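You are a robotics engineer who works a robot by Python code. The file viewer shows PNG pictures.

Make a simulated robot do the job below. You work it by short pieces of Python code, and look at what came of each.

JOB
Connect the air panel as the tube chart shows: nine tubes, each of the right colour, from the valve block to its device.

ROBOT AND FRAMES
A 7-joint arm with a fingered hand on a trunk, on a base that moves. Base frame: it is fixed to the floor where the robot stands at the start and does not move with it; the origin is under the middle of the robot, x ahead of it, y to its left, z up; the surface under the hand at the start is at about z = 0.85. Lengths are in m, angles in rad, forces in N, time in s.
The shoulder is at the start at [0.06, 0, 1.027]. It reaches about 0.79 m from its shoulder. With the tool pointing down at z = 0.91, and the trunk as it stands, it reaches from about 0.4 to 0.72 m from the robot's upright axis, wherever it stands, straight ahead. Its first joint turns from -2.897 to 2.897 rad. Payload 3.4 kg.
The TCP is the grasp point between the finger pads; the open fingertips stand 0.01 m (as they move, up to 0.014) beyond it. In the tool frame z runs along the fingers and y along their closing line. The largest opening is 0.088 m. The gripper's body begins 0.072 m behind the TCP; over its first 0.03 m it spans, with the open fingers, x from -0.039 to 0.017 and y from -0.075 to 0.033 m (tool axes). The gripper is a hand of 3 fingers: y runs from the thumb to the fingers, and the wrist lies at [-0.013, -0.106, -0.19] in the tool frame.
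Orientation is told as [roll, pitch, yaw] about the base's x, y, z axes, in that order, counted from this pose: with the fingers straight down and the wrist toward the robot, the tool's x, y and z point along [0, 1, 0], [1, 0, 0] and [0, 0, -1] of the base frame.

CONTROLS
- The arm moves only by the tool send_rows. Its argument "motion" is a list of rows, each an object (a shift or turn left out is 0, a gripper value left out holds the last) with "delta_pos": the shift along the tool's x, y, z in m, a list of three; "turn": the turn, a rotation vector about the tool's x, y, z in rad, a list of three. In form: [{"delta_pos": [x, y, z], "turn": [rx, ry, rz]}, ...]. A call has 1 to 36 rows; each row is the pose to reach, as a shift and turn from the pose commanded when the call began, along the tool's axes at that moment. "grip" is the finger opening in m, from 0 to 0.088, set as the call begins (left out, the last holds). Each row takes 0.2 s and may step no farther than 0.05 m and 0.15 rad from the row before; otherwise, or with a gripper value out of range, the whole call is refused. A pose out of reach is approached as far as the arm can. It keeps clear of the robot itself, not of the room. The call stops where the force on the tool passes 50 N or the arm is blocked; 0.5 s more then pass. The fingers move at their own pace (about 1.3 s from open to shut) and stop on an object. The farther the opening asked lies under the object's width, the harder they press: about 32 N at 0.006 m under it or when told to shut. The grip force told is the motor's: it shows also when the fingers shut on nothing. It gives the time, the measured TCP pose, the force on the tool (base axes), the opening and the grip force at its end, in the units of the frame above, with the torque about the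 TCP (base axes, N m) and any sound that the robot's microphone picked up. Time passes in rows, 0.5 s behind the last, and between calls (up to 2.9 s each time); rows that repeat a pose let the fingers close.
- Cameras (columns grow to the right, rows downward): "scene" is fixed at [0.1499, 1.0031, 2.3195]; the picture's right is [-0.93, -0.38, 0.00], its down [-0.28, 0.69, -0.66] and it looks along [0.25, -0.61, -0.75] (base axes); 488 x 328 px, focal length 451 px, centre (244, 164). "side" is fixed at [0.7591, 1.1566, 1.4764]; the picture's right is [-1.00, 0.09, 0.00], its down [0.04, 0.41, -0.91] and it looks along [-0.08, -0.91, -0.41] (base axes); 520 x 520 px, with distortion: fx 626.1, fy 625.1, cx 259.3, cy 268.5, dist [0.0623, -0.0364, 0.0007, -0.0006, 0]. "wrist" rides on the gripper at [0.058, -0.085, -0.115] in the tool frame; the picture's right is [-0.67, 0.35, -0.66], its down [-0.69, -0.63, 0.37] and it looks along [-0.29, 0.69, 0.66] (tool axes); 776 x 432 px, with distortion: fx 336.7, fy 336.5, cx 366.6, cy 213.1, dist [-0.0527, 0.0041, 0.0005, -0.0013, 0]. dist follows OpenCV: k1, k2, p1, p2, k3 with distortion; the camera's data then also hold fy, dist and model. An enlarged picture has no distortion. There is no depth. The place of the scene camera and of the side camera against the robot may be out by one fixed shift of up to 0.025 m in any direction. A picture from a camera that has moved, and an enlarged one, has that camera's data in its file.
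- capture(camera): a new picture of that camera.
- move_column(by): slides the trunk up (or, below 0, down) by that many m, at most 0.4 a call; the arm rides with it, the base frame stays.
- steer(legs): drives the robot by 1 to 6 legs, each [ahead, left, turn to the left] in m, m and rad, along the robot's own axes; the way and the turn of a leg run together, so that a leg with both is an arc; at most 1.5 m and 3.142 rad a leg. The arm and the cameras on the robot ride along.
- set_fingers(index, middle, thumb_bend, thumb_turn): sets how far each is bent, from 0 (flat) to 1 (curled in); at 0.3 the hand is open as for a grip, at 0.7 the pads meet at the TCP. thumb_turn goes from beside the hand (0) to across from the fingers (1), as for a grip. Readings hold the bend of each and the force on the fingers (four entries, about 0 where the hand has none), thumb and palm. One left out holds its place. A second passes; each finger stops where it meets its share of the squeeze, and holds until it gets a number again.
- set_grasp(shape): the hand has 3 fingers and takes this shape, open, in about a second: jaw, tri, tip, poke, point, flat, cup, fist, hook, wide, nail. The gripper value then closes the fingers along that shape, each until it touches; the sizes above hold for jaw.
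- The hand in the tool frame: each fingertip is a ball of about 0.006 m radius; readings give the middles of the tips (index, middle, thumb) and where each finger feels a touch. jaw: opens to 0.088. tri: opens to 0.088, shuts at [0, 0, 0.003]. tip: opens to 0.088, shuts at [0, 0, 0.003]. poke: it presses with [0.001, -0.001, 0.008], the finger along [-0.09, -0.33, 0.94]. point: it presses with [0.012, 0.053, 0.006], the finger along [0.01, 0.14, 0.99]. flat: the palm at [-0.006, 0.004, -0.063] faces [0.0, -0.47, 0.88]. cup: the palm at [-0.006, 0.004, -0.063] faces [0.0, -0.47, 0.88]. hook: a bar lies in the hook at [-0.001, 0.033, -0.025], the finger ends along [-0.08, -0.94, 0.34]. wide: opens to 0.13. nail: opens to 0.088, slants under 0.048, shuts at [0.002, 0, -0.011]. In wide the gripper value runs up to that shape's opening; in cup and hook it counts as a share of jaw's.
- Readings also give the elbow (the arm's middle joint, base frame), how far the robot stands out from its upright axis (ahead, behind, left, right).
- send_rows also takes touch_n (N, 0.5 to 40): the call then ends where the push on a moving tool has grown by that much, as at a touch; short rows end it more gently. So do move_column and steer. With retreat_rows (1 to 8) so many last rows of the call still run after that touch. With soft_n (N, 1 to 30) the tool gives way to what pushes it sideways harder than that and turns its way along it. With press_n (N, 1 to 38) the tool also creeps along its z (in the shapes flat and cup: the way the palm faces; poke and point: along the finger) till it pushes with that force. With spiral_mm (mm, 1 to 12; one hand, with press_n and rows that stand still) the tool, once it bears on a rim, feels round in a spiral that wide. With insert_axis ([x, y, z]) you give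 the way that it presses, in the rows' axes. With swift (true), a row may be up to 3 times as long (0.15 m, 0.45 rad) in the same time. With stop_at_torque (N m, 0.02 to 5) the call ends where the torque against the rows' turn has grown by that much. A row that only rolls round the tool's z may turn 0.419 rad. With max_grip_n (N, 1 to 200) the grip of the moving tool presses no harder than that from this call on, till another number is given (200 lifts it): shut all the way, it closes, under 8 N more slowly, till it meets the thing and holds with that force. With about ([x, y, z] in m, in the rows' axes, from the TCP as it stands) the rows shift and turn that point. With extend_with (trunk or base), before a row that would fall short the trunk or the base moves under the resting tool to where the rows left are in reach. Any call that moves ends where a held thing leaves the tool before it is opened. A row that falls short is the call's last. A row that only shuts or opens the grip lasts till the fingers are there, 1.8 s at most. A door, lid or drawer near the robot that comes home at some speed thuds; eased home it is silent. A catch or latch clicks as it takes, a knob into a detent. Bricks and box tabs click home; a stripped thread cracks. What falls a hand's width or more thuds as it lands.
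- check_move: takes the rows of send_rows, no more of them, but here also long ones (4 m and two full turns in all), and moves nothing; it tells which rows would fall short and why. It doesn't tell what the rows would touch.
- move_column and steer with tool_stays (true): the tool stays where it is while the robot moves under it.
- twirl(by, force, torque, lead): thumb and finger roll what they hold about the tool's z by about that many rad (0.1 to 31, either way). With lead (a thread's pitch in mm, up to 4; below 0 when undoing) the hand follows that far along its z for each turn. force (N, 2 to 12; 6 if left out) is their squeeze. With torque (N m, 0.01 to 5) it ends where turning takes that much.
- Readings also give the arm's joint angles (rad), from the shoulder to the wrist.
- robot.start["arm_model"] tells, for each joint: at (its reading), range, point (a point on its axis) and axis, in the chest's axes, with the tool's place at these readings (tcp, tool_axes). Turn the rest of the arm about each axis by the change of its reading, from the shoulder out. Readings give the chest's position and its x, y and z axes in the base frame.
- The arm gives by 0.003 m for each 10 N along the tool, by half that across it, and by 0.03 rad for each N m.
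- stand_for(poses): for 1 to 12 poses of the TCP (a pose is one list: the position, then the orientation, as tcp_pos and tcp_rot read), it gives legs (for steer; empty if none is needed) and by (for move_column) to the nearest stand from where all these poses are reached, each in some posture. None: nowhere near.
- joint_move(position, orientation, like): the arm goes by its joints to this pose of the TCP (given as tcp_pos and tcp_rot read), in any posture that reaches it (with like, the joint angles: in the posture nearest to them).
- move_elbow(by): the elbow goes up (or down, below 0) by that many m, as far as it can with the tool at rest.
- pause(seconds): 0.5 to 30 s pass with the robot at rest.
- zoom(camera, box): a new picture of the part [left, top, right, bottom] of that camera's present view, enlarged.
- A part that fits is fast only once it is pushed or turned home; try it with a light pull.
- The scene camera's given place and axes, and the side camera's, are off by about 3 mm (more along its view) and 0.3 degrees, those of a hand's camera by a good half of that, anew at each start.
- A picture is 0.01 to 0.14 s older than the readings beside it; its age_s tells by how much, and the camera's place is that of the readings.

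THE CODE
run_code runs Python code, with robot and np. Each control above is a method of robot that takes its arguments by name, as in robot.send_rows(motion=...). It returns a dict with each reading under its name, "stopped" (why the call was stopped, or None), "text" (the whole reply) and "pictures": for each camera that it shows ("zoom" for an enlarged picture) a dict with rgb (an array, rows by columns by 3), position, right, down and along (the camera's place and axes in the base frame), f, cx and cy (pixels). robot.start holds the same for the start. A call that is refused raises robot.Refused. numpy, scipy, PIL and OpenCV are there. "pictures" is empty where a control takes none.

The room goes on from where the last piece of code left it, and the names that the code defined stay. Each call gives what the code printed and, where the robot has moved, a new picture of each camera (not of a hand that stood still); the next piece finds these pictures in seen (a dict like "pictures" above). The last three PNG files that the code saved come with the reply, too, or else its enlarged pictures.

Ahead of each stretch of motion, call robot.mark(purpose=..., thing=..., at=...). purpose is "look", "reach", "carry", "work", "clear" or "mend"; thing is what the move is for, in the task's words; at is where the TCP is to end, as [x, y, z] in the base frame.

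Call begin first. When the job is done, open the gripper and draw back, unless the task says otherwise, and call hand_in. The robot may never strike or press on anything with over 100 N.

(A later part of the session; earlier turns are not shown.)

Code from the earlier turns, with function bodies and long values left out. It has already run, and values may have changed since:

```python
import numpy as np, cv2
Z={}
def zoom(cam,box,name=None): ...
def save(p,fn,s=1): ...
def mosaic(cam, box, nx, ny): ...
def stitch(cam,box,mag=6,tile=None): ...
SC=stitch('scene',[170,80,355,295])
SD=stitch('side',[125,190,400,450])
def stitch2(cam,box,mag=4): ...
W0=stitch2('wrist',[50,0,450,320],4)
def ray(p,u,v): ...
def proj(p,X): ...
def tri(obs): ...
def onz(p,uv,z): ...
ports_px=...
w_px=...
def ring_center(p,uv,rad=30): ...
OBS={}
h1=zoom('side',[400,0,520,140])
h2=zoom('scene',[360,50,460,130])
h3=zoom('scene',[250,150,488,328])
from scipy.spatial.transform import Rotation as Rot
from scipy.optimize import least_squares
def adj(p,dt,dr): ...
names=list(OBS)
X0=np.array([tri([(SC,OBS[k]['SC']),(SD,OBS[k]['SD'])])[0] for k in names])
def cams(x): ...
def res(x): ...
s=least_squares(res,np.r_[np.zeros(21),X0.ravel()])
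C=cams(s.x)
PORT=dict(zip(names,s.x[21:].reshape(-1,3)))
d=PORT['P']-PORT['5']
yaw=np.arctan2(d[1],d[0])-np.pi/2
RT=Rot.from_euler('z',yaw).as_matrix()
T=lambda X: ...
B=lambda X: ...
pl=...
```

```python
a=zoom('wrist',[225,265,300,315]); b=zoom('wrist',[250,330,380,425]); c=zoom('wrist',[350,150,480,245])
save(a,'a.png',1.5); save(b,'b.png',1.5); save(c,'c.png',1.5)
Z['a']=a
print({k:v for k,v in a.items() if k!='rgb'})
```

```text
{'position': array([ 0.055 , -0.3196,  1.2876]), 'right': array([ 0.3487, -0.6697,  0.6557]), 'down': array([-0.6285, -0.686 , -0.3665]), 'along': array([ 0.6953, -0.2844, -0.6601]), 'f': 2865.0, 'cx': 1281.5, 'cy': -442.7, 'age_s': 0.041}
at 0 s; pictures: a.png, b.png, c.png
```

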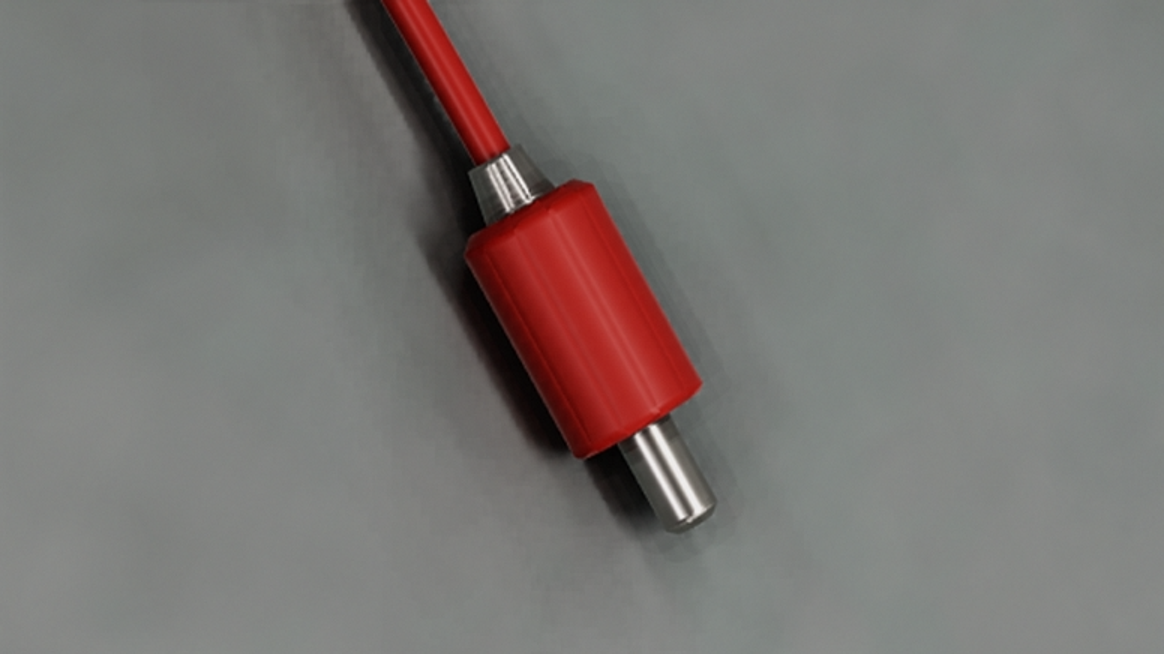

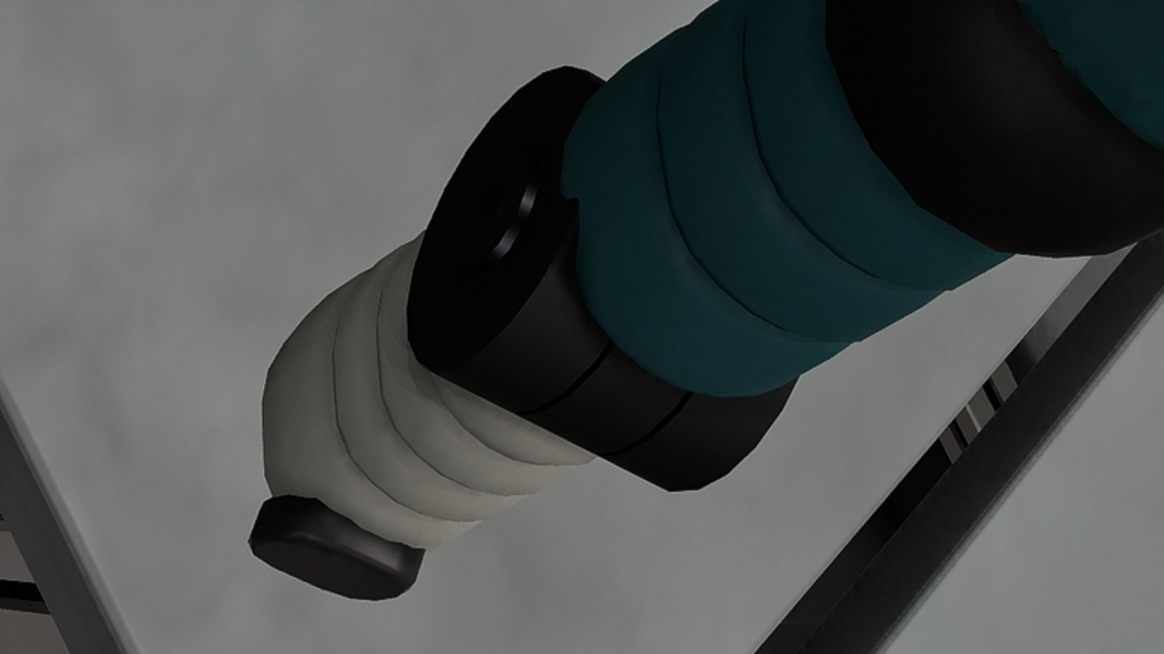

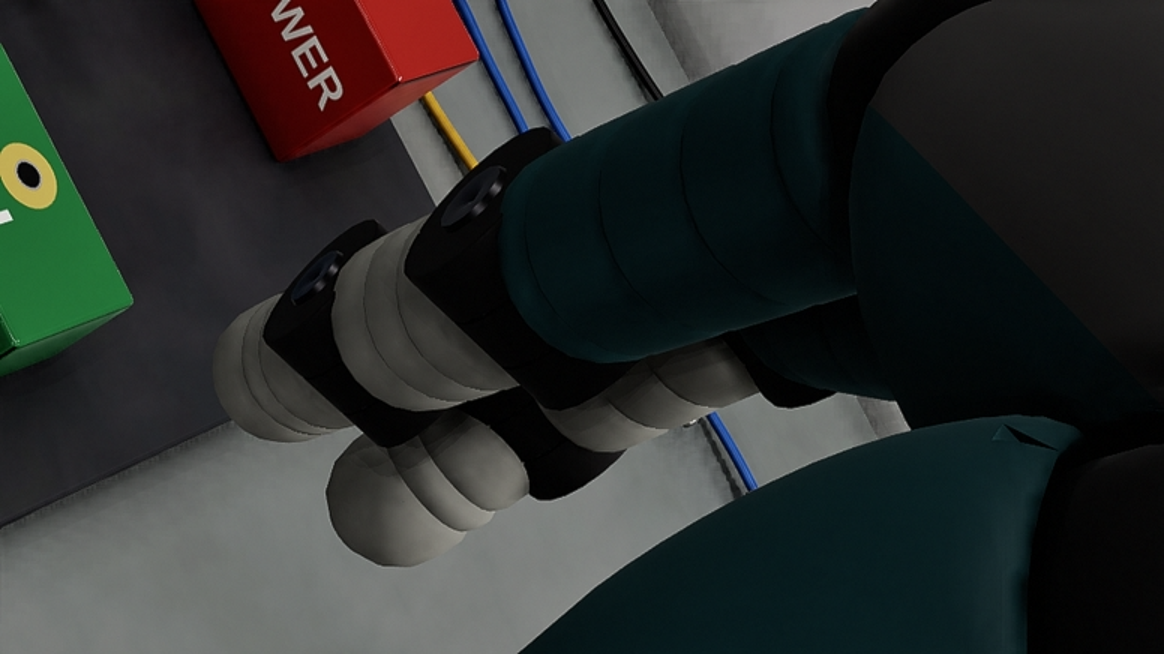

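```python
A=adj(Z['a'],s.x[15:18],s.x[18:21]); zc=0.8595
f=lambda u,v:T(onz(A,(u/1.5,v/1.5),zc))
p1,p2,p3,p4=f(465,252),f(594,184),f(703,385),f(580,460)
print('barrel width',np.linalg.norm(p1-p2),np.linalg.norm(p3-p4),'len',np.linalg.norm(p1-p4),np.linalg.norm(p2-p3))
print(p1,p2,p3,p4)
print('stem',f(620,447),f(668,418),f(668,528),f(717,503),'collar',f(469,172),f(520,145))
print('tube',f(380,0),f(428,0))
# ring size
c=ring_center(W0,w_px['VA'],30); print(c[2], max(c[2][1])/W0['f']*((PORT['VA']-W0['position'])@W0['along']))
# block corners
for n,pts,z in [('valve',[(323,617),(371,657),(688,425),(642,391)],0.8936),('tamp',[(191,573),(232,608),(393,497),(351,465)],0.8995),('push',[(222,413),(261,446),(416,346),(376,315)],0.9145),('gate',[(424,414),(464,444),(610,344),(569,316)],0.8995),('blow',[(510,222),(549,252),(623,204),(583,179)],0.9145),('vac',[(695,337),(739,368),(811,319),(768,288)],0.8957),('reg',[(133,730),(181,771),(295,689),(245,648)],0.9046),('plate',[(184,861),(869,347),(616,179)],0.856)]:
    print(n,[T(onz(C['SC'],uv,z))[:2].round(3).tolist() for uv in pts])
print('gauge',T(tri([(C['SC'],(185,716)),(C['SD'],(671,712))])[0]))
print('rod',T(tri([(C['SC'],(414,470)),(C['W0'],(955,177))])[0]),T(tri([(C['SC'],(627,322)),(C['W0'],(1164,578))])[0]),T(tri([(C['SC'],(434,328)),(C['W0'],(1184,358))])[0]))
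for n,uv in {'blue2L':(184,362),'yelR':(599,149),'blk3L':(74,321)}.items(): print(n,T(onz(C['SC'],uv,zc)))
sc0=adj(robot.start['pictures']['scene'],s.x[0:3]+s.x[3:6],s.x[6:9]); sd0=adj(robot.start['pictures']['side'],s.x[0:3]+s.x[9:12],s.x[12:15])
zz=zoom('scene',[55,80,205,225]); zs=zoom('side',[0,140,260,400]); save(zz,'a.png',2); save(zs,'b.png',2); Z['ch1']=zz; Z['ch2']=zs
```

```text
barrel width 0.01618747198240594 0.015966090028590427 len 0.024647991042571548 0.024347240707744914
[ 0.4017 -0.2676  0.8595] [ 0.4179 -0.2675  0.8595] [ 0.4186 -0.2919  0.8595] [ 0.4027 -0.2922  0.8595]
stem [ 0.4072 -0.2932  0.8595] [ 0.4134 -0.293   0.8595] [ 0.4079 -0.303   0.8595] [ 0.414  -0.3034  0.8595] collar [ 0.406  -0.2604  0.8595] [ 0.4124 -0.2603  0.8595]
tube [ 0.4057 -0.2401  0.8595] [ 0.4105 -0.2423  0.8595]
((29.776744842529297, 30.24785804748535), (27.08221435546875, 40.97726058959961), 144.3702850341797) 0.017496277428731558
valve [[0.607, 0.254], [0.559, 0.254], [0.559, -0.057], [0.605, -0.057]]
tamp [[0.695, 0.297], [0.652, 0.297], [0.651, 0.149], [0.694, 0.15]]
push [[0.785, 0.192], [0.741, 0.193], [0.738, 0.045], [0.782, 0.045]]
gate [[0.694, 0.078], [0.653, 0.078], [0.651, -0.07], [0.693, -0.069]]
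blow [[0.786, -0.098], [0.742, -0.096], [0.74, -0.175], [0.782, -0.173]]
vac [[0.615, -0.124], [0.571, -0.124], [0.568, -0.201], [0.613, -0.203]]
reg [[0.615, 0.413], [0.568, 0.411], [0.568, 0.314], [0.617, 0.316]]
plate [[0.541, 0.436], [0.541, -0.244], [0.808, -0.241]]
gauge [0.5926 0.3866 0.9174]
rod [0.6716 0.1099 0.8812] [ 0.6702 -0.1092  0.8824] [0.7617 0.0052 0.888 ]
blue2L [0.887  0.1481 0.8595]
yelR [ 0.8403 -0.2537  0.8595]
blk3L [0.9792 0.1813 0.8595]
at 0 s; pictures: a.png, b.png
```

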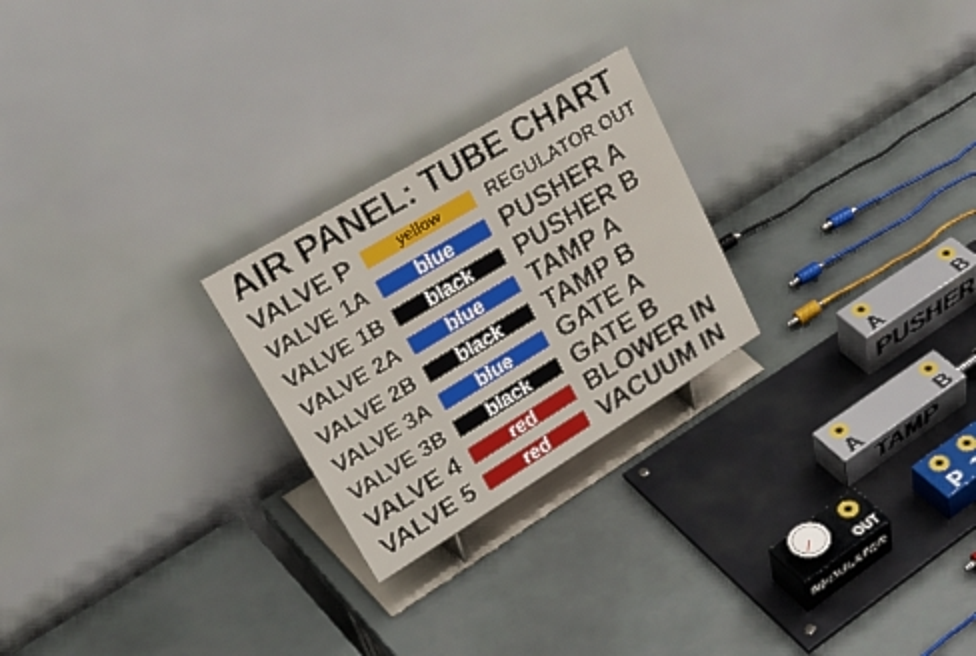

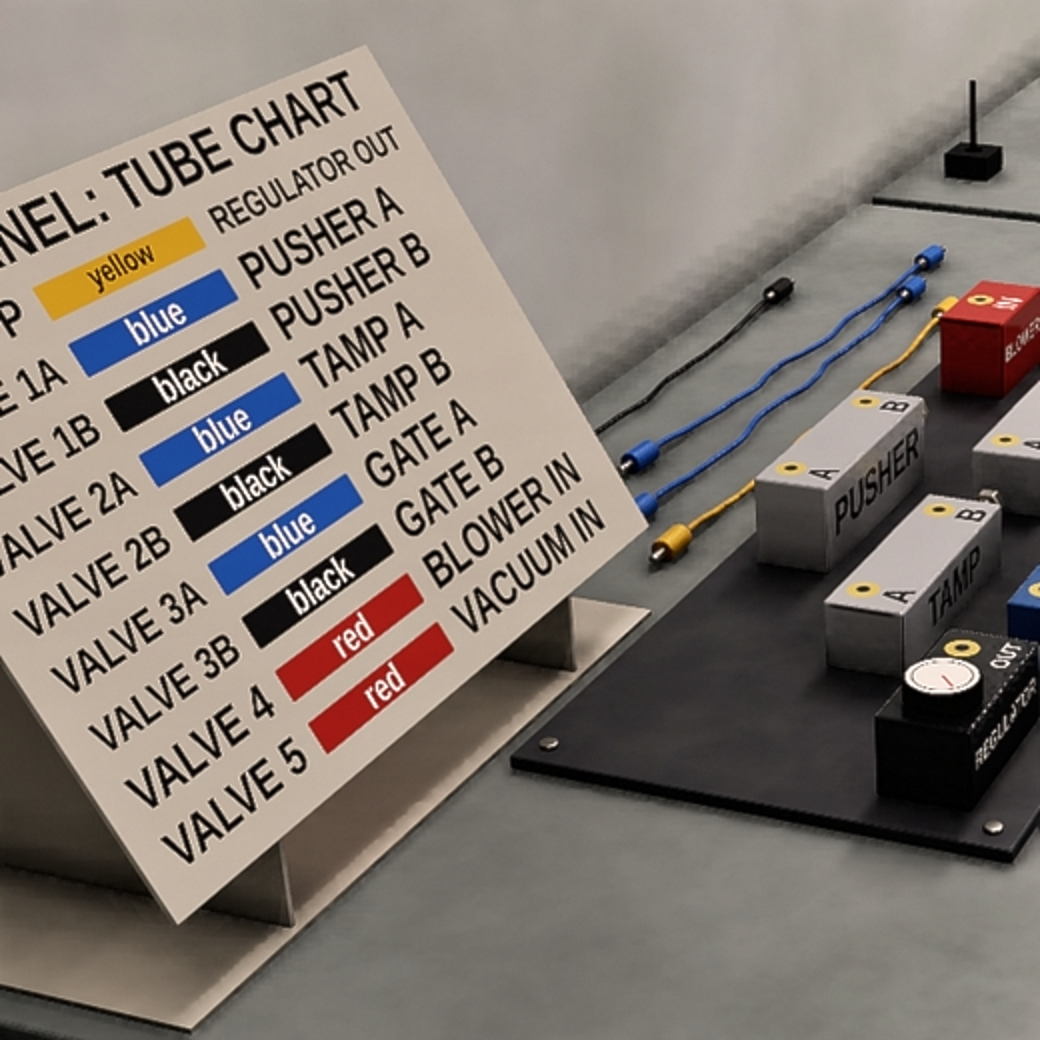

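```python
z1=zoom('side',[330,250,520,520]); z2=zoom('scene',[280,170,488,328]); z3=zoom('scene',[100,200,300,328])
save(z1,'a.png',2); save(z2,'b.png',2); save(z3,'c.png',2); Z['r1']=z1; Z['r2']=z2; Z['r3']=z3
XC=s.x.copy()
def fix(p,cam):
    if cam=='scene': return adj(p,XC[0:3]+XC[3:6],XC[6:9])
    if cam=='side': return adj(p,XC[0:3]+XC[9:12],XC[12:15])
c1=fix(Z['ch1'],'scene'); c2=fix(Z['ch2'],'side')
for a,b in [((626,47),(365,45)),((762,340),(649,525)),((381,581),(178,924))]:
    X,e=tri([(c1,np.array(a)/2),(c2,np.array(b)/2)]); print(T(X),e)
r=robot.stand_for(poses=[list(B([0.979,0.181,0.862]))+[0,-0.5,yaw]]); print(r['text'] if isinstance(r,dict) and 'text' in r else r)
r=robot.stand_for(poses=[list(B([0.979,0.181,0.862]))+[0,0,yaw]]); print(r['text'] if isinstance(r,dict) and 'text' in r else r)
```

```text
[0.9675 0.2607 1.1658] [np.float64(5.305741841972208e-05), np.float64(5.3057418419746805e-05)]
[0.8127 0.2639 0.9088] [np.float64(0.002884576167672902), np.float64(0.002884576167673037)]
[0.8189 0.6752 0.905 ] [np.float64(0.00011765120589478556), np.float64(0.00011765120589488366)]
legs: [[0.3, -0.15, 0.0]]
by: -0.2
legs: [[0.375, 0.0, 0.0]]
by: -0.2
at 0 s; pictures: scene, wrist, side, a.png, b.png, c.png
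```

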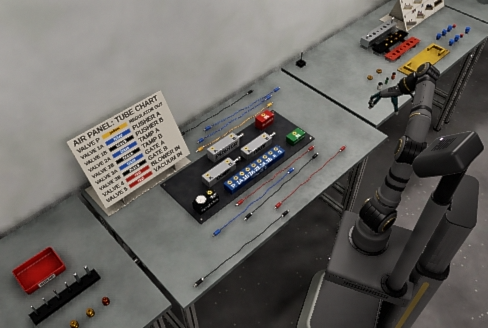

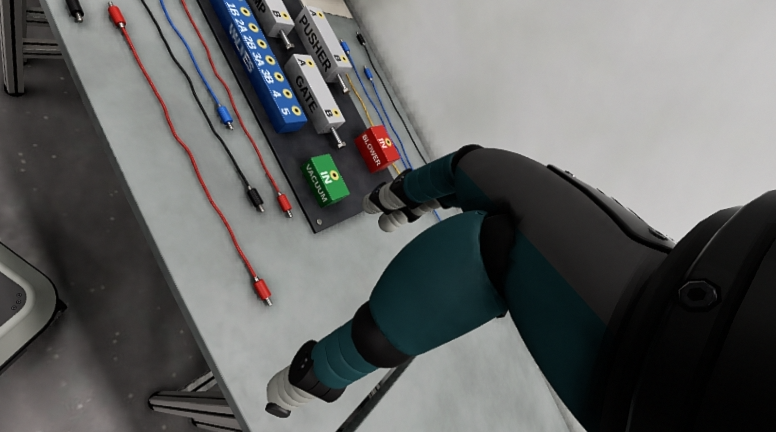

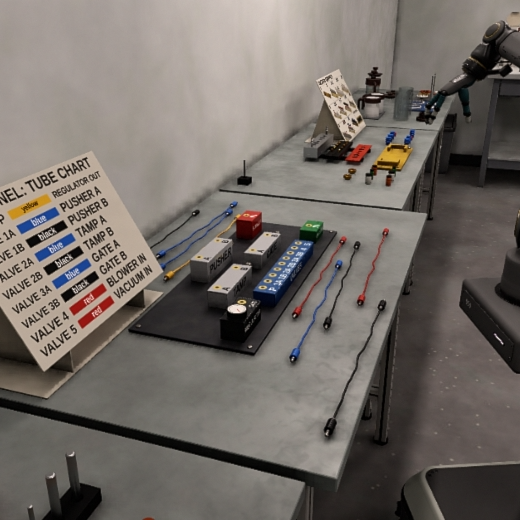

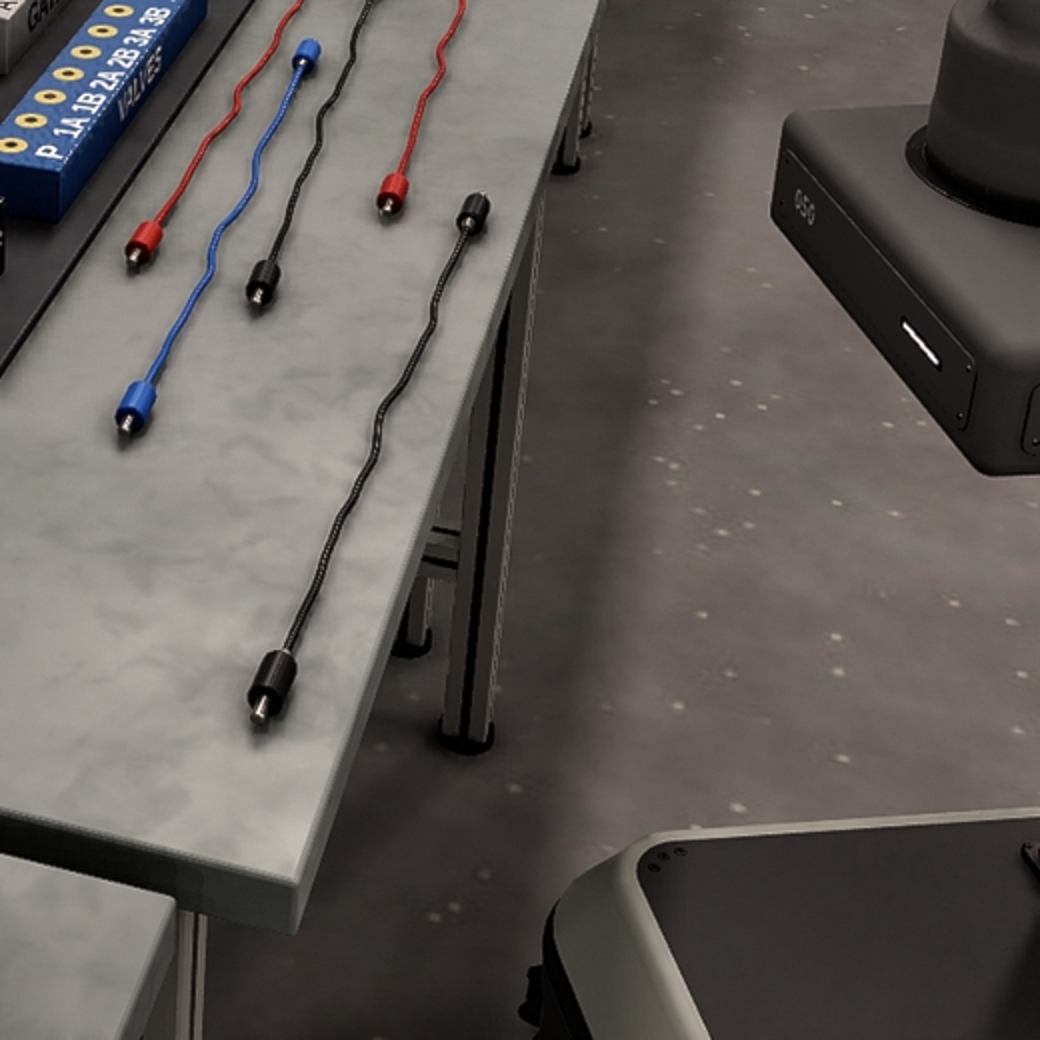

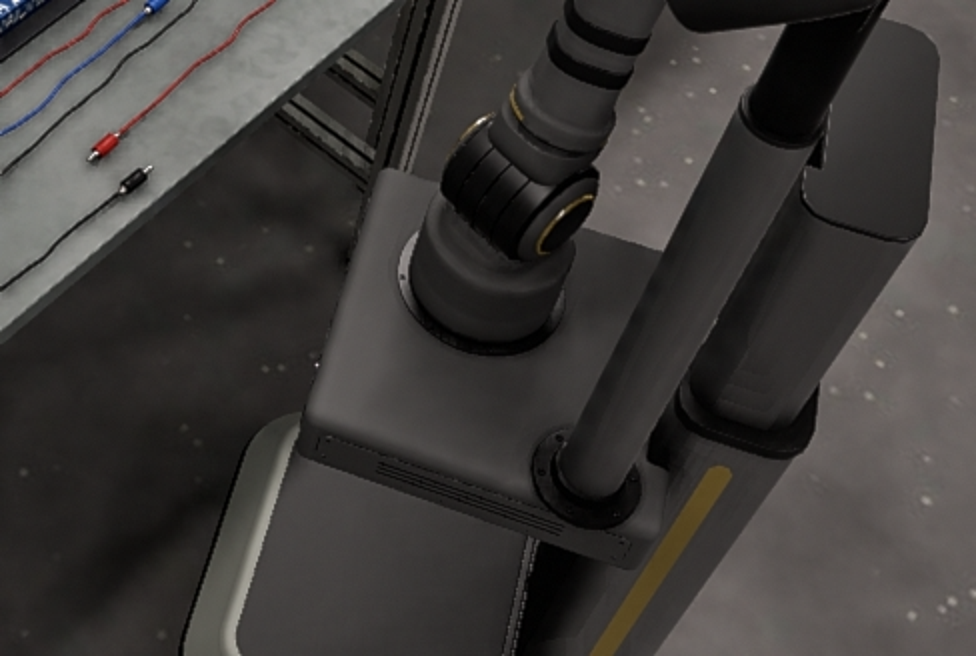

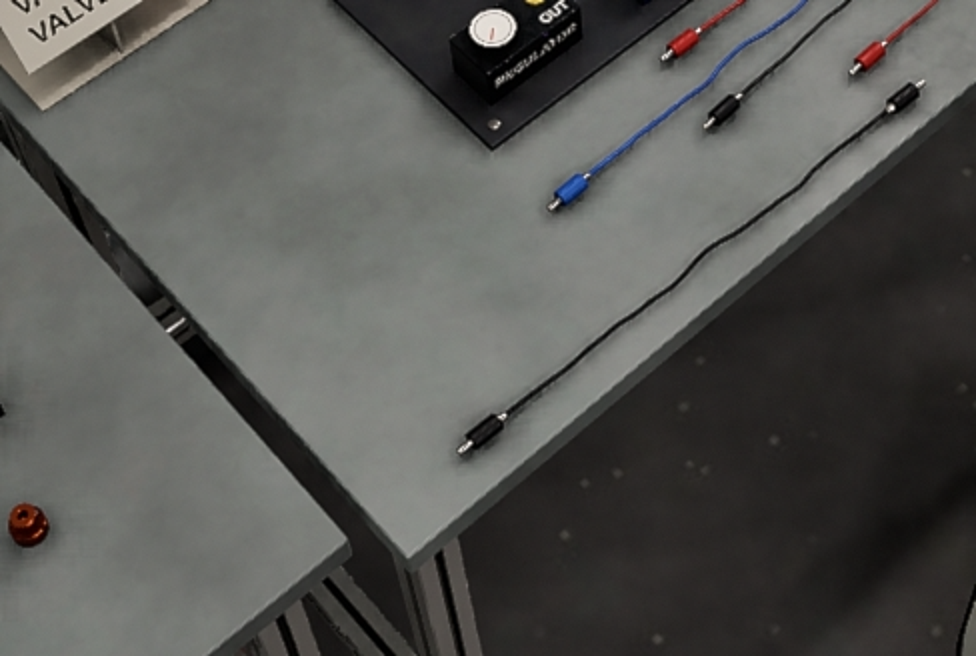

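```python
r1=fix(Z['r1'],'side'); r2=fix(Z['r2'],'scene'); r3=fix(Z['r3'],'scene')
for n,a,b in [('shelf top FR',(788,113),(383,170)),('shelf top FL',(990,350),(310,415)),('shelf bot FL',(985,474),(299,452)),('ring front',(905,155),(398,272))]:
    X,e=tri([(r1,np.array(a)/2),(r2,np.array(b)/2)]); print(n,X,e)
print('table corner',T(tri([(r1,(299/2,882/2)),(r3,(410/2,558/2))])[0]),T(tri([(r1,(297/2,934/2)),(r3,(412/2,572/2))])[0]))
print('leg foot',T(onz(r1,(467/2,740/2),0.0)),T(onz(r1,(412/2,645/2),0.0)))
print('base corner',tri([(r1,(640/2,850/2)),(r2,(300/2,425/2))]))
AM=robot.start['arm_model']
q0=np.array(AM['at']); PT=np.array(AM['point']); AX=np.array(AM['axis']); AX/=np.linalg.norm(AX,axis=1)[:,None]
tcp0=np.array(AM['tcp']); R0=np.array(AM['tool_axes']).T; LIM=np.array(AM['range'])
def fk(q):
    R=np.eye(3); t=np.zeros(3); pts=[]; axs=[]
    for i in range(7):
        p=R@PT[i]+t; a=R@AX[i]; pts.append(p); axs.append(a)
        Ri=Rot.from_rotvec(a*(q[i]-q0[i])).as_matrix()
        R=Ri@R; t=Ri@(t-p)+p
    return R@tcp0+t,R@R0,np.array(pts),np.array(axs)
p,R,pts,axs=fk(np.zeros(7)); print(p,R,pts,axs,sep='\n')
```

```text
shelf top FR [ 0.1651 -0.0903  0.8665] [np.float64(0.0006377896151149467), np.float64(0.0006377896151148525)]
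shelf top FL [0.1656 0.1806 0.8616] [np.float64(0.003906788296156387), np.float64(0.003906788296156517)]
shelf bot FL [0.1629 0.1854 0.7948] [np.float64(0.000540429745319575), np.float64(0.0005404297453194886)]
ring front [0.1339 0.0189 0.8839] [np.float64(0.011626735210193188), np.float64(0.011626735210193116)]
table corner [0.3193 0.6955 0.8497] [0.3191 0.6965 0.8264]
leg foot [ 0.386  -0.4515  0.    ] [ 0.4604 -0.5736  0.    ]
base corner (array([ 0.1754, -0.1372,  0.2634]), [np.float64(0.0023358844988882097), np.float64(0.002335884498888358)])
[0.0915 0.0129 0.7867]
[[ 0.0001 -0.7981  0.6026]
 [ 1.      0.0001  0.    ]
 [-0.0001  0.6026  0.7981]]
[[ 0.0608  0.0001 -0.1532]
 [ 0.0609  0.0002  0.0003]
 [ 0.061   0.0002  0.0784]
 [ 0.0954  0.0002  0.2606]
 [ 0.0613  0.0002  0.3601]
 [ 0.0615  0.0002  0.5714]
 [ 0.0616  0.0003  0.6413]]
[[-0.001  -0.0001 -1.    ]
 [ 0.      1.     -0.0001]
 [ 0.001   0.0001  1.    ]
 [ 0.0001  1.     -0.0001]
 [ 0.0011  0.      1.    ]
 [-0.      1.     -0.0001]
 [ 0.001   0.      1.    ]]
at 0 s; pictures: none, as the robot has not moved
```

```python
RH0=np.array([[0,1,0],[1,0,0],[0,0,-1.]]).T
def rpy2R(r): return Rot.from_euler('xyz',r).as_matrix()@RH0
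def R2rpy(R): return Rot.from_matrix(R@RH0.T).as_euler('xyz')
st=robot.start; pS=np.array(st['tcp_pos']); RS=rpy2R(st['tcp_rot'])
H1=fix(h1,'side'); H2=fix(h2,'scene')
tool=lambda X: RS.T@(X-pS)
for n,a,b in [('idx tip',(229,677),(160,472)),('idx dip',(245,650),(180,458)),('idx pip',(264,605),(199,436)),('idx mcp',(303,517),(243,378)),('mid pip',(216,588),(170,393)),('mid mcp',(281,511),(243,350)),('mid dip',(208,647),(158,437)),('th tip',(438,670),(378,518)),('th ip',(432,635),(375,497)),('th mcp',(422,573),(371,455)),('th base',(411,500),(359,395)),('flange',(470,385),(440,300)),('j6cap',(563,170),(579,150))]:
    X,e=tri([(H1,np.array(a)/1.5),(H2,np.array(b)/2)]); print(n,tool(X),np.round(e[0],4))
# outline points in the side view placed at given tool x
def at_x(uv,x):
    o,d=ray(H1,*(np.array(uv)/1.5)); o=RS.T@(o-pS); d=RS.T@d; return o+d*(x-o[0])/d[0]
for uv in [(607,395),(630,431),(680,395),(655,358)]: print('cam',at_x(uv,0.06))
for uv in [(400,378),(495,452),(437,322),(535,388),(448,305),(615,320),(385,505),(440,505),(275,500),(335,450),(410,402),(380,505)]: print('body',at_x(uv,-0.012))
for t in st['fingertips']: print(proj(H1,pS+RS@np.array(t))*1.5,proj(H2,pS+RS@np.array(t))*2)
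```

```text
idx tip [ 0.0104  0.0432 -0.0007] 0.0008
idx dip [ 0.0104  0.0366 -0.0122] 0.0001
idx pip [ 0.0157  0.0316 -0.0324] 0.0006
idx mcp [ 0.0166  0.0196 -0.0706] 0.0
mid pip [-0.0018  0.0489 -0.0376] 0.0005
mid mcp [-0.0027  0.0229 -0.0705] 0.0004
mid dip [-0.0017  0.0492 -0.0114] 0.0
th tip [ 0.0041 -0.0562 -0.0007] 0.0002
th ip [ 0.0079 -0.0508 -0.0164] 0.001
th mcp [ 0.0118 -0.042  -0.0436] 0.0024
th base [ 0.0153 -0.0299 -0.0765] 0.0011
flange [ 0.0025 -0.0525 -0.1246] 0.0016
j6cap [-0.0037 -0.0851 -0.2112] 0.0001
cam [ 0.06   -0.0897 -0.1262]
cam [ 0.06   -0.1023 -0.1114]
cam [ 0.06   -0.1218 -0.1259]
cam [ 0.06   -0.1083 -0.141 ]
body [-0.012  -0.028  -0.1252]
body [-0.012  -0.0759 -0.0932]
body [-0.012  -0.0414 -0.1486]
body [-0.012  -0.0901 -0.1204]
body [-0.012  -0.0454 -0.1556]
body [-0.012  -0.1221 -0.1488]
body [-0.012  -0.0285 -0.0709]
body [-0.012  -0.0539 -0.0705]
body [-0.012   0.0223 -0.0736]
body [-0.012  -0.0025 -0.0949]
body [-0.012  -0.0339 -0.115 ]
body [-0.012  -0.0262 -0.0709]
[210.8839 679.5092] [150.408 467.339]
[196.857  675.6233] [151.9901 450.0638]
[419.7746 673.1193] [364.4526 513.0773]
at 0 s; pictures: none, as the robot has not moved
```

```python
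src='''
import numpy as np
from scipy.spatial.transform import Rotation as Rot, Slerp
ZT=0.8510
def unit(v): v=np.array(v,float); return v/np.linalg.norm(v)
def grasp_geom(sig,th):
    s=np.array([sig*np.cos(th),0,np.sin(th)]); g=np.array([-sig*np.sin(th),0,np.cos(th)])
    tips=np.array([[0.005,0.014,0.004],[-0.009,0.014,0.004],[0,-0.014,0.004]])
    ss=tips@s; gg=tips@g
    cs=ss[:2].mean()+0.0018; cg=gg.max()-0.0015
    return s,g,cs*s+cg*g
def pick_pose(c,sdir,sig,th=np.radians(30),roll=0.0):
    # table frame; c barrel centre, sdir stem direction; roll>0 lowers the thumb side
    s,g,ct=grasp_geom(sig,th); S=unit(sdir); G=np.array([0,0,-1.]); G=unit(G-S*(G@S))
    R=np.array([S,G,np.cross(S,G)]).T@np.array([s,g,np.cross(s,g)])
    y=R[:,1]; ax=unit(np.cross(y,-G)); R=Rot.from_rotvec(ax*roll).as_matrix()@R
    return np.array(c)-R@ct,R
def ins_pose(port,s,ct,yawd,h=0.0):
    # plug axis s and barrel centre ct in the tool frame; tool y heads at yawd; barrel face h over the port
    yp=unit(np.array([0,1.,0])-s*s[1]); Y=np.array([np.cos(np.radians(yawd)),np.sin(np.radians(yawd)),0]); S=np.array([0,0,-1.])
    R=np.array([S,Y,np.cross(S,Y)]).T@np.array([s,yp,np.cross(s,yp)])
    return np.array(port)+[0,0,0.013+h]-R@ct,R
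def hand_spheres(w=0.016):
    h=w/2+0.006; k=(0.05-h)/0.036
    L=[]
    def cap(a,b,r,n,nm):
        for t in np.linspace(0,1,n): L.append((*(np.array(a)*(1-t)+np.array(b)*t),r,nm))
    for x0,x1,dy,nm in((0.005,0.012,0,1),(-0.009,-0.010,0.006,2)):
        tip=(x0,h,0.004); pip=(x1,0.045-0.016*k+dy,-0.030); mcp=(x1,0.027,-0.068)
        cap(tip,tip,0.006,1,0); cap(np.array(tip)*0.7+np.array(pip)*0.3,pip,0.0078,4,nm); cap(pip,mcp,0.009,4,nm)
    tip=(0,-h,0.004); ip=(0.003,-0.047+0.028*k,-0.013); mc=(0.007,-0.038+0.012*k,-0.041); bs=(0.010,-0.024,-0.074)
    cap(tip,tip,0.006,1,0); cap(ip,mc,0.009,4,3); cap(mc,bs,0.013,3,3)
    for x in(-0.010,0.007): cap((x,0.018,-0.076),(x,-0.035,-0.100),0.015,4,4)
    for a in np.linspace(0,2*np.pi,10,endpoint=False):
        for d in(0,0.018):
            L.append((*(np.array([-0.0125,-0.049,-0.114])-d*np.array([0,0.6,0.8])+0.021*(np.cos(a)*np.array([1,0,0])+np.sin(a)*np.array([0,0.8,-0.6]))),0.011,5))
    cap((-0.0125,-0.078,-0.153),(-0.013,-0.106,-0.19),0.043,3,6)
    cap((0.063,-0.099,-0.124),(0.063,-0.099,-0.124),0.024,1,7); cap((0.01,-0.075,-0.12),(0.05,-0.095,-0.124),0.008,3,7)
    return np.array(L)
PARTS=['tip','index','middle','thumb','palm','flange','wrist','camera']
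BOX={'valve':(0.559,0.607,-0.057,0.254,0.8936),'tamp':(0.651,0.695,0.149,0.297,0.8995),'push':(0.739,0.785,0.045,0.193,0.9145),'gate':(0.651,0.694,-0.07,0.078,0.8995),'blow':(0.74,0.786,-0.175,-0.096,0.9145),'vac':(0.568,0.615,-0.203,-0.124,0.8957),'reg':(0.568,0.617,0.314,0.413,0.9046),'gauge':(0.575,0.611,0.369,0.405,0.918),'plate':(0.541,0.808,-0.244,0.436,0.857),'rodT':(0.663,0.68,0.104,0.15,0.889),'rodG':(0.662,0.679,-0.115,-0.07,0.889),'rodP':(0.753,0.77,0.0,0.046,0.897),'table':(0.319,1.02,-2,2,ZT),'wall':(1.02,2,-3,3,3),'foot':(0.82,1.0,0.258,0.68,0.856)}
def clearance(S,plugs=(),skip=()):
    # S: n x 5 spheres in table frame -> dict obstacle: (dist, part)
    out={}; P=S[:,:3]; r=S[:,3]
    for k,(x0,x1,y0,y1,z1) in BOX.items():
        if k in skip: continue
        d=np.stack([np.maximum(x0-P[:,0],P[:,0]-x1),np.maximum(y0-P[:,1],P[:,1]-y1),P[:,2]-z1],1)
        dd=np.linalg.norm(np.maximum(d,0),axis=1)+np.minimum(d.max(1),0)-r
        i=dd.argmin(); out[k]=(dd[i],int(S[i,4]))
    a=np.array([0.817,0.906]); u=unit([0.1505,0.26]); n=np.array([-u[1],u[0]]); q=P[:,[0,2]]-a
    d=np.stack([np.maximum(-q@u,q@u-0.302),np.maximum(0.26-P[:,1],P[:,1]-0.676),q@n],1)
    dd=np.linalg.norm(np.maximum(d,0),axis=1)+np.minimum(d.max(1),0)-r; i=dd.argmin(); out['chart']=(dd[i],int(S[i,4]))
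    for k,p in plugs:
        d=np.stack([np.linalg.norm(P[:,:2]-p[:2],axis=1)-0.008,P[:,2]-p[2]-0.030],1)
        dd=np.linalg.norm(np.maximum(d,0),axis=1)+np.minimum(d.max(1),0)-r; i=dd.argmin(); out['plug'+k]=(dd[i],int(S[i,4]))
    return out
def place(S,p,R):
    S=S.copy(); S[:,:3]=S[:,:3]@R.T+p; return S
'''
open('geo.py','w').write(src); exec(src)
PT_={k:T(v) for k,v in PORT.items()}
def rodr(a,t):
    K=np.array([[0,-a[2],a[1]],[a[2],0,-a[0]],[-a[1],a[0],0]]); return np.eye(3)+np.sin(t)*K+(1-np.cos(t))*K@K
def fk(q):
    R=np.eye(3); t=np.zeros(3); pts=np.zeros((7,3)); axs=np.zeros((7,3))
    for i in range(7):
        p=R@PT[i]+t; a=R@AX[i]; pts[i]=p; axs[i]=a
        Ri=rodr(a,q[i]-q0[i]); R=Ri@R; t=Ri@(t-p)+p
    return R@tcp0+t,R@R0,pts,axs
def ik(p,R,q,it=60,null=0.1):
    q=np.array(q,float)
    for _ in range(it):
        pc,Rc,pts,axs=fk(q); e=np.r_[p-pc,0.25*Rot.from_matrix(R@Rc.T).as_rotvec()]
        J=np.r_[np.cross(axs,pc-pts).T,0.25*axs.T]; Ji=J.T@np.linalg.inv(J@J.T+1e-4*np.eye(6))
        n=np.zeros(7); n[2]=-q[2]*null
        dq=Ji@e+(np.eye(7)-Ji@J)@n; dq*=min(1,0.4/np.abs(dq).max()); q=np.clip(q+dq,LIM[:,0],LIM[:,1])
        if np.linalg.norm(e)<2e-4 and np.abs(dq).max()<3e-3: break
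    pc,Rc,pts,axs=fk(q)
    return q,np.linalg.norm(np.r_[p-pc,0.25*Rot.from_matrix(R@Rc.T).as_rotvec()])
def show(p,R,w=0.016,plugs=(),n=4):
    c=clearance(place(hand_spheres(w),p,R),plugs); return [(k,round(v[0],4),PARTS[v[1]]) for k,v in sorted(c.items(),key=lambda kv:kv[1][0])[:n]]
TH=np.radians(30)
PL={'yel':((0.8468,0.1825),(0.8403,-0.2537)),'blue2':((0.887,0.148),(0.8831,-0.2875)),'blue3':((0.9238,0.0738),(0.8995,-0.3645)),'blk3':((0.979,0.181),(0.9783,-0.2525)),'red1':((0.5082,0.258),(0.5088,-0.1795)),'blue1':((0.465,0.4188),(0.482,-0.0185)),'blk1':((0.4364,0.2795),(0.4652,-0.1571)),'red2':((0.3929,0.1551),(0.4104,-0.2822)),'blk2':((0.3537,0.5987),(0.3457,0.1624))}
poses={}
for k,(l,r) in PL.items():
    poses[k+'L']=pick_pose([*l,0.859],[0,1,0],1,TH,0.1); poses[k+'R']=pick_pose([*r,0.859],[0,-1,0],-1,TH,0.07)
sR,_,cR=grasp_geom(-1,TH); sL,_,cL=grasp_geom(1,TH); print(sR,cR,sL,cL)
order=['REG','P','PA','1A','PB','1B','TA','2A','TB','2B','GA','3A','GB','3B','BL','4','VA','5']
for k in poses: print(k,poses[k][0],poses[k][0]+poses[k][1]@[-0.013,-0.106,-0.19],show(*poses[k],0.03))
for i,k in enumerate(order):
    poses[k]=ins_pose(PT_[k],sR,cR,10) if i%2==0 else ins_pose(PT_[k],sL,cL,115)
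    print(k,poses[k][0]+poses[k][1]@[-0.013,-0.106,-0.19],show(*poses[k],0.02,[(j,PT_[j]) for j in order[:i]]))
```

```text
[-0.866  0.     0.5  ] [-0.0026  0.      0.0066] [0.866 0.    0.5  ] [-0.0014  0.      0.0066]
yelL [0.8462 0.1804 0.8654] [0.7249 0.0742 1.0121] [('table', np.float64(0.0026), 'tip'), ('push', np.float64(0.0112), 'flange'), ('plate', np.float64(0.0118), 'tip'), ('rodP', np.float64(0.0553), 'wrist')]
yelR [ 0.84   -0.2482  0.8635] [ 0.7223 -0.1644  1.0267] [('blow', np.float64(-0.0058), 'camera'), ('table', np.float64(0.0015), 'tip'), ('plate', np.float64(0.0069), 'tip'), ('rodG', np.float64(0.0494), 'camera')]
blue2L [0.8864 0.1459 0.8654] [0.7651 0.0397 1.0121] [('table', np.float64(0.0026), 'tip'), ('push', np.float64(0.0258), 'flange'), ('plate', np.float64(0.047), 'thumb'), ('rodP', np.float64(0.048), 'wrist')]
blue2R [ 0.8828 -0.282   0.8635] [ 0.7651 -0.1982  1.0267] [('blow', np.float64(-0.0063), 'camera'), ('table', np.float64(0.0015), 'tip'), ('plate', np.float64(0.0454), 'thumb'), ('wall', np.float64(0.0924), 'middle')]
blue3L [0.9232 0.0717 0.8654] [ 0.8019 -0.0345  1.0121] [('table', np.float64(0.0026), 'tip'), ('wall', np.float64(0.052), 'middle'), ('push', np.float64(0.0593), 'camera'), ('rodP', np.float64(0.0649), 'wrist')]
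blue3R [ 0.8992 -0.359   0.8635] [ 0.7815 -0.2752  1.0267] [('table', np.float64(0.0015), 'tip'), ('blow', np.float64(0.0463), 'camera'), ('plate', np.float64(0.0512), 'camera'), ('wall', np.float64(0.076), 'middle')]
blk3L [0.9784 0.1789 0.8654] [0.8571 0.0727 1.0121] [('wall', np.float64(-0.0032), 'middle'), ('table', np.float64(0.0026), 'tip'), ('chart', np.float64(0.0645), 'camera'), ('foot', np.float64(0.0675), 'tip')]
blk3R [ 0.978  -0.247   0.8635] [ 0.8603 -0.1632  1.0267] [('wall', np.float64(-0.0028), 'middle'), ('table', np.float64(0.0015), 'tip'), ('blow', np.float64(0.0657), 'camera'), ('plate', np.float64(0.076), 'camera')]
red1L [0.5076 0.2559 0.8654] [0.3863 0.1497 1.0121] [('table', np.float64(0.0026), 'tip'), ('plate', np.float64(0.006), 'tip'), ('valve', np.float64(0.0066), 'middle'), ('reg', np.float64(0.0586), 'index')]
red1R [ 0.5085 -0.174   0.8635] [ 0.3908 -0.0902  1.0267] [('table', np.float64(0.0015), 'tip'), ('plate', np.float64(0.0052), 'index'), ('vac', np.float64(0.0147), 'middle'), ('valve', np.float64(0.0723), 'index')]
blue1L [0.4644 0.4167 0.8654] [0.3431 0.3105 1.0121] [('table', np.float64(0.0026), 'tip'), ('plate', np.float64(0.0432), 'middle'), ('reg', np.float64(0.0588), 'middle'), ('gauge', np.float64(0.0658), 'middle')]
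blue1R [ 0.4817 -0.013   0.8635] [0.364  0.0708 1.0267] [('table', np.float64(0.0015), 'tip'), ('plate', np.float64(0.0288), 'index'), ('valve', np.float64(0.0326), 'middle'), ('vac', np.float64(0.1145), 'middle')]
blk1L [0.4358 0.2774 0.8654] [0.3145 0.1712 1.0121] [('table', np.float64(0.0026), 'tip'), ('plate', np.float64(0.0679), 'middle'), ('valve', np.float64(0.0784), 'middle'), ('reg', np.float64(0.1024), 'index')]
blk1R [ 0.4649 -0.1516  0.8635] [ 0.3472 -0.0678  1.0267] [('table', np.float64(0.0015), 'tip'), ('plate', np.float64(0.0446), 'index'), ('vac', np.float64(0.0583), 'middle'), ('valve', np.float64(0.0808), 'index')]
red2L [0.3923 0.153  0.8654] [0.271  0.0468 1.0121] [('table', np.float64(0.0026), 'tip'), ('plate', np.float64(0.1087), 'middle'), ('valve', np.float64(0.1219), 'middle'), ('reg', np.float64(0.2117), 'index')]
red2R [ 0.4101 -0.2767  0.8635] [ 0.2924 -0.1929  1.0267] [('table', np.float64(0.0015), 'tip'), ('plate', np.float64(0.0955), 'index'), ('vac', np.float64(0.1271), 'index'), ('valve', np.float64(0.2081), 'index')]
blk2L [0.3531 0.5966 0.8654] [0.2318 0.4904 1.0121] [('table', np.float64(0.0026), 'tip'), ('plate', np.float64(0.1984), 'middle'), ('reg', np.float64(0.2305), 'middle'), ('gauge', np.float64(0.2405), 'palm')]
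blk2R [0.3454 0.1679 0.8635] [0.2277 0.2517 1.0267] [('table', np.float64(0.0015), 'tip'), ('plate', np.float64(0.1557), 'middle'), ('valve', np.float64(0.1688), 'middle'), ('reg', np.float64(0.2152), 'index')]
REG [0.529  0.1428 1.0069] [('reg', np.float64(0.0032), 'tip'), ('tamp', np.float64(0.0228), 'middle'), ('gauge', np.float64(0.0265), 'tip'), ('valve', np.float64(0.0463), 'flange')]
P [0.4887 0.0696 1.015 ] [('valve', np.float64(0.0028), 'tip'), ('plate', np.float64(0.0394), 'tip'), ('table', np.float64(0.0411), 'camera'), ('tamp', np.float64(0.0484), 'tip')]
PA [ 0.6965 -0.017   1.0168] [('push', np.float64(0.0031), 'tip'), ('rodP', np.float64(0.0539), 'flange'), ('gate', np.float64(0.0592), 'wrist'), ('plate', np.float64(0.0603), 'tip')]
1A [0.4887 0.0356 1.015 ] [('valve', np.float64(0.0028), 'tip'), ('plugP', np.float64(0.0056), 'tip'), ('plate', np.float64(0.0394), 'tip'), ('table', np.float64(0.0412), 'camera')]
PB [ 0.6965 -0.1271  1.0168] [('push', np.float64(0.003), 'tip'), ('rodP', np.float64(0.029), 'tip'), ('blow', np.float64(0.0441), 'wrist'), ('plate', np.float64(0.0603), 'tip')]
1B [0.4887 0.0017 1.015 ] [('valve', np.float64(0.0028), 'tip'), ('plug1A', np.float64(0.0056), 'tip'), ('plugP', np.float64(0.0377), 'middle'), ('plate', np.float64(0.0394), 'tip')]
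TA [0.6068 0.0878 1.0018] [('tamp', np.float64(0.0031), 'tip'), ('push', np.float64(0.0304), 'palm'), ('plug1B', np.float64(0.0333), 'flange'), ('plug1A', np.float64(0.0432), 'flange')]
2A [ 0.4887 -0.0324  1.015 ] [('valve', np.float64(0.0028), 'tip'), ('plug1B', np.float64(0.0057), 'tip'), ('plug1A', np.float64(0.0377), 'middle'), ('plate', np.float64(0.0394), 'tip')]
TB [ 0.6068 -0.0221  1.0019] [('tamp', np.float64(0.0032), 'tip'), ('push', np.float64(0.0105), 'middle'), ('rodT', np.float64(0.0248), 'tip'), ('gate', np.float64(0.0356), 'flange')]
2B [ 0.4887 -0.0664  1.015 ] [('valve', np.float64(0.0028), 'tip'), ('plug2A', np.float64(0.0057), 'tip'), ('plug1B', np.float64(0.0378), 'middle'), ('plate', np.float64(0.0394), 'tip')]
GA [ 0.6068 -0.1319  1.0019] [('gate', np.float64(0.0035), 'tip'), ('push', np.float64(0.0152), 'middle'), ('rodP', np.float64(0.0322), 'middle'), ('plugPB', np.float64(0.0416), 'middle')]
3A [ 0.4887 -0.1004  1.015 ] [('valve', np.float64(0.0028), 'tip'), ('plug2B', np.float64(0.0056), 'tip'), ('plug2A', np.float64(0.0377), 'middle'), ('plate', np.float64(0.0394), 'tip')]
GB [ 0.6068 -0.242   1.0019] [('gate', np.float64(0.0035), 'tip'), ('blow', np.float64(0.0164), 'middle'), ('rodG', np.float64(0.0252), 'tip'), ('plate', np.float64(0.0453), 'tip')]
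3B [ 0.4887 -0.1344  1.015 ] [('valve', np.float64(0.0028), 'tip'), ('plug3A', np.float64(0.0056), 'tip'), ('plug2B', np.float64(0.0376), 'middle'), ('plate', np.float64(0.0394), 'tip')]
BL [ 0.6966 -0.3269  1.0168] [('blow', np.float64(0.0029), 'tip'), ('plate', np.float64(0.0603), 'tip'), ('table', np.float64(0.0663), 'tip'), ('rodG', np.float64(0.0841), 'tip')]
4 [ 0.4887 -0.1683  1.015 ] [('valve', np.float64(0.0028), 'tip'), ('plug3B', np.float64(0.0056), 'tip'), ('plug3A', np.float64(0.0377), 'middle'), ('plate', np.float64(0.0394), 'tip')]
VA [ 0.5271 -0.3569  0.9979] [('vac', np.float64(0.0031), 'tip'), ('plate', np.float64(0.0414), 'tip'), ('table', np.float64(0.0474), 'tip'), ('rodG', np.float64(0.0646), 'tip')]
5 [ 0.4887 -0.2024  1.015 ] [('valve', np.float64(0.0028), 'tip'), ('plug4', np.float64(0.0056), 'tip'), ('plug3B', np.float64(0.0377), 'middle'), ('vac', np.float64(0.039), 'thumb')]
at 0 s; pictures: none, as the robot has not moved
```

```python
def solve(pose,stand,zc=1.1164,seeds=None):
    # stand: robot axis x,y,heading in table frame
    Rb=Rot.from_euler('z',stand[2]).as_matrix(); o=np.array([stand[0],stand[1],zc])
    p=Rb.T@(pose[0]-o); R=Rb.T@pose[1]; w=p+R@[-0.013,-0.106,-0.19]-[0.061,0,0]
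    best=None
    for q5,q7 in ([(0,0),(1,-1.5),(-1,1.5),(1,1.5),(-1,-1.5)] if seeds is None else seeds):
        q,e=ik(p,R,[-np.arctan2(w[1],w[0]),0.7,0,1.4,q5,0.5,q7])
        if e<1e-3: return q,e,np.linalg.norm(w)
        if best is None or e<best[1]: best=(q,e,np.linalg.norm(w))
    return best
TH2=np.radians(22); sR2,_,cR2=grasp_geom(-1,TH2)
for k in('yel','blue2'):
    poses[k+'R']=pick_pose([*PL[k][1],0.859],[0,-1,0],-1,TH2,0.0); print(show(*poses[k+'R'],0.03))
poses['REG']=ins_pose(PT_['REG'],sR2,cR2,10); print(show(*poses['REG'],0.02))
for stand in [(0.14,-0.03,0),(0.17,-0.05,0),(0.20,-0.1,0)]:
    print(stand)
    for k in ['yelR','REG','yelL','P','blue2R','PA','blue2L','1A','blue3R','blue3L','TA','2A','PB','1B']:
        q,e,d=solve(poses[k],stand); print(' ',k,q.round(2),round(e,4),round(d,3))
```

```text
[('table', np.float64(0.0005), 'tip'), ('plate', np.float64(0.007), 'tip'), ('blow', np.float64(0.016), 'camera'), ('rodG', np.float64(0.0708), 'camera')]
[('table', np.float64(0.0005), 'tip'), ('blow', np.float64(0.016), 'camera'), ('plate', np.float64(0.0516), 'thumb'), ('wall', np.float64(0.0898), 'middle')]
[('reg', np.float64(0.0027), 'tip'), ('tamp', np.float64(0.0183), 'middle'), ('gauge', np.float64(0.0266), 'tip'), ('valve', np.float64(0.0298), 'flange')]
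(0.14, -0.03, 0)
  yelR [ 0.28  1.33 -0.04  0.68 -0.22  0.41 -0.23] 0.0 0.561
  REG [ 0.52  1.5   1.12  1.89 -0.5  -0.32  0.3 ] 0.0 0.392
  yelL [-0.07  1.29  0.27  0.9   0.71  0.2  -0.45] 0.0 0.544
  P [-0.27  0.65  0.07  2.21 -0.95 -0.95 -1.01] 0.0 0.321
  blue2R [ 0.29  1.41 -0.11  0.53 -0.02  0.46 -0.38] 0.0399 0.612
  PA [ 0.05  1.1   0.12  1.24  1.54  0.83 -1.  ] 0.0 0.506
  blue2L [-0.11  1.62  0.13  0.24  0.51  0.52 -0.15] 0.0026 0.578
  1A [-0.16  0.63  0.07  2.25 -1.06 -0.99 -1.01] 0.0 0.312
  blue3R [ 0.54  1.42  0.19  0.61 -0.66  0.27 -0.14] 0.0866 0.637
  blue3L [ 0.26  1.62  0.96  0.51 -0.43  0.47 -0.09] 0.0504 0.61
  TA [ 0.58  1.5   1.18  1.66  0.44 -0.03 -0.72] 0.0001 0.438
  2A [ 0.08  0.62  0.07  2.28 -1.29 -1.04 -0.99] 0.0 0.305
  PB [ 0.25  1.13  0.09  1.17  1.39  1.01 -0.95] 0.0 0.515
  1B [-0.04  0.63  0.07  2.27 -1.17 -1.02 -1.01] 0.0 0.307
(0.17, -0.05, 0)
  yelR [ 0.2   1.13 -0.12  1.06 -0.23  0.24 -0.14] 0.0 0.527
  REG [ 0.22  1.14  0.83  1.96 -0.63 -0.62  0.84] 0.0001 0.376
  yelL [ 0.01  1.21  0.45  1.13  0.24  0.03 -0.11] 0.0001 0.52
  P [-0.37  0.62  0.07  2.29 -0.81 -0.97 -1.08] 0.0 0.302
  blue2R [ 0.3   1.57 -0.07  0.24 -0.1   0.6  -0.34] 0.0021 0.577
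  PA [ 0.05  1.01  0.17  1.43  1.64  0.78 -1.14] 0.0 0.477
  blue2L [-0.08  1.33  0.2   0.81  0.78  0.27 -0.48] 0.0 0.552
  1A [-0.25  0.6   0.06  2.34 -0.92 -1.   -1.09] 0.0 0.29
  blue3R [ 0.45  1.67  0.27  0.11 -0.52  0.52 -0.38] 0.0429 0.602
  blue3L [-0.04  1.67 -0.1   0.15  0.82  0.62 -0.26] 0.0071 0.581
  TA [ 0.56  1.46  1.15  1.77 -0.09 -0.14 -0.16] 0.0 0.416
  2A [ 0.    0.58  0.07  2.39 -1.17 -1.06 -1.08] 0.0 0.277
  PB [ 0.24  1.02  0.11  1.4   1.47  0.96 -1.09] 0.0 0.482
  1B [-0.13  0.59  0.07  2.37 -1.04 -1.03 -1.09] 0.0 0.282
(0.2, -0.1, 0)
  yelR [-0.    0.99 -0.27  1.36 -0.29  0.11  0.08] 0.0 0.487
  REG [-0.37  0.9   0.36  1.94 -0.45 -0.85  1.21] 0.0001 0.381
  yelL [-0.14  1.14  0.35  1.23  0.23 -0.06  0.06] 0.0 0.506
  P [-0.71  0.62 -0.07  2.29 -0.58 -0.98 -1.06] 0.0 0.302
  blue2R [ 0.18  1.17 -0.11  0.99 -0.31  0.28 -0.04] 0.0 0.536
  PA [ 0.27  1.05  0.61  1.57  1.59  0.47 -1.35] 0.0002 0.454
  blue2L [-0.09  1.25  0.35  1.01  0.47  0.09 -0.24] 0.0 0.533
  1A [-0.59  0.59 -0.05  2.36 -0.67 -1.03 -1.08] 0.0 0.284
  blue3R [ 0.29  1.33 -0.1   0.75 -0.5   0.26  0.01] 0.0 0.556
  blue3L [-0.05  1.34  0.16  0.77  0.83  0.32 -0.53] 0.0 0.555
  TA [ 0.26  1.18  0.9   1.8  -0.53 -0.37  0.65] 0.0 0.41
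  2A [-0.22  0.56  0.06  2.46 -0.92 -1.06 -1.16] 0.0 0.258
  PB [ 0.2   0.92  0.17  1.6   1.61  0.87 -1.23] 0.0 0.448
  1B [-0.36  0.57  0.06  2.42 -0.79 -1.03 -1.15] 0.0 0.269
at 0 s; pictures: none, as the robot has not moved
```

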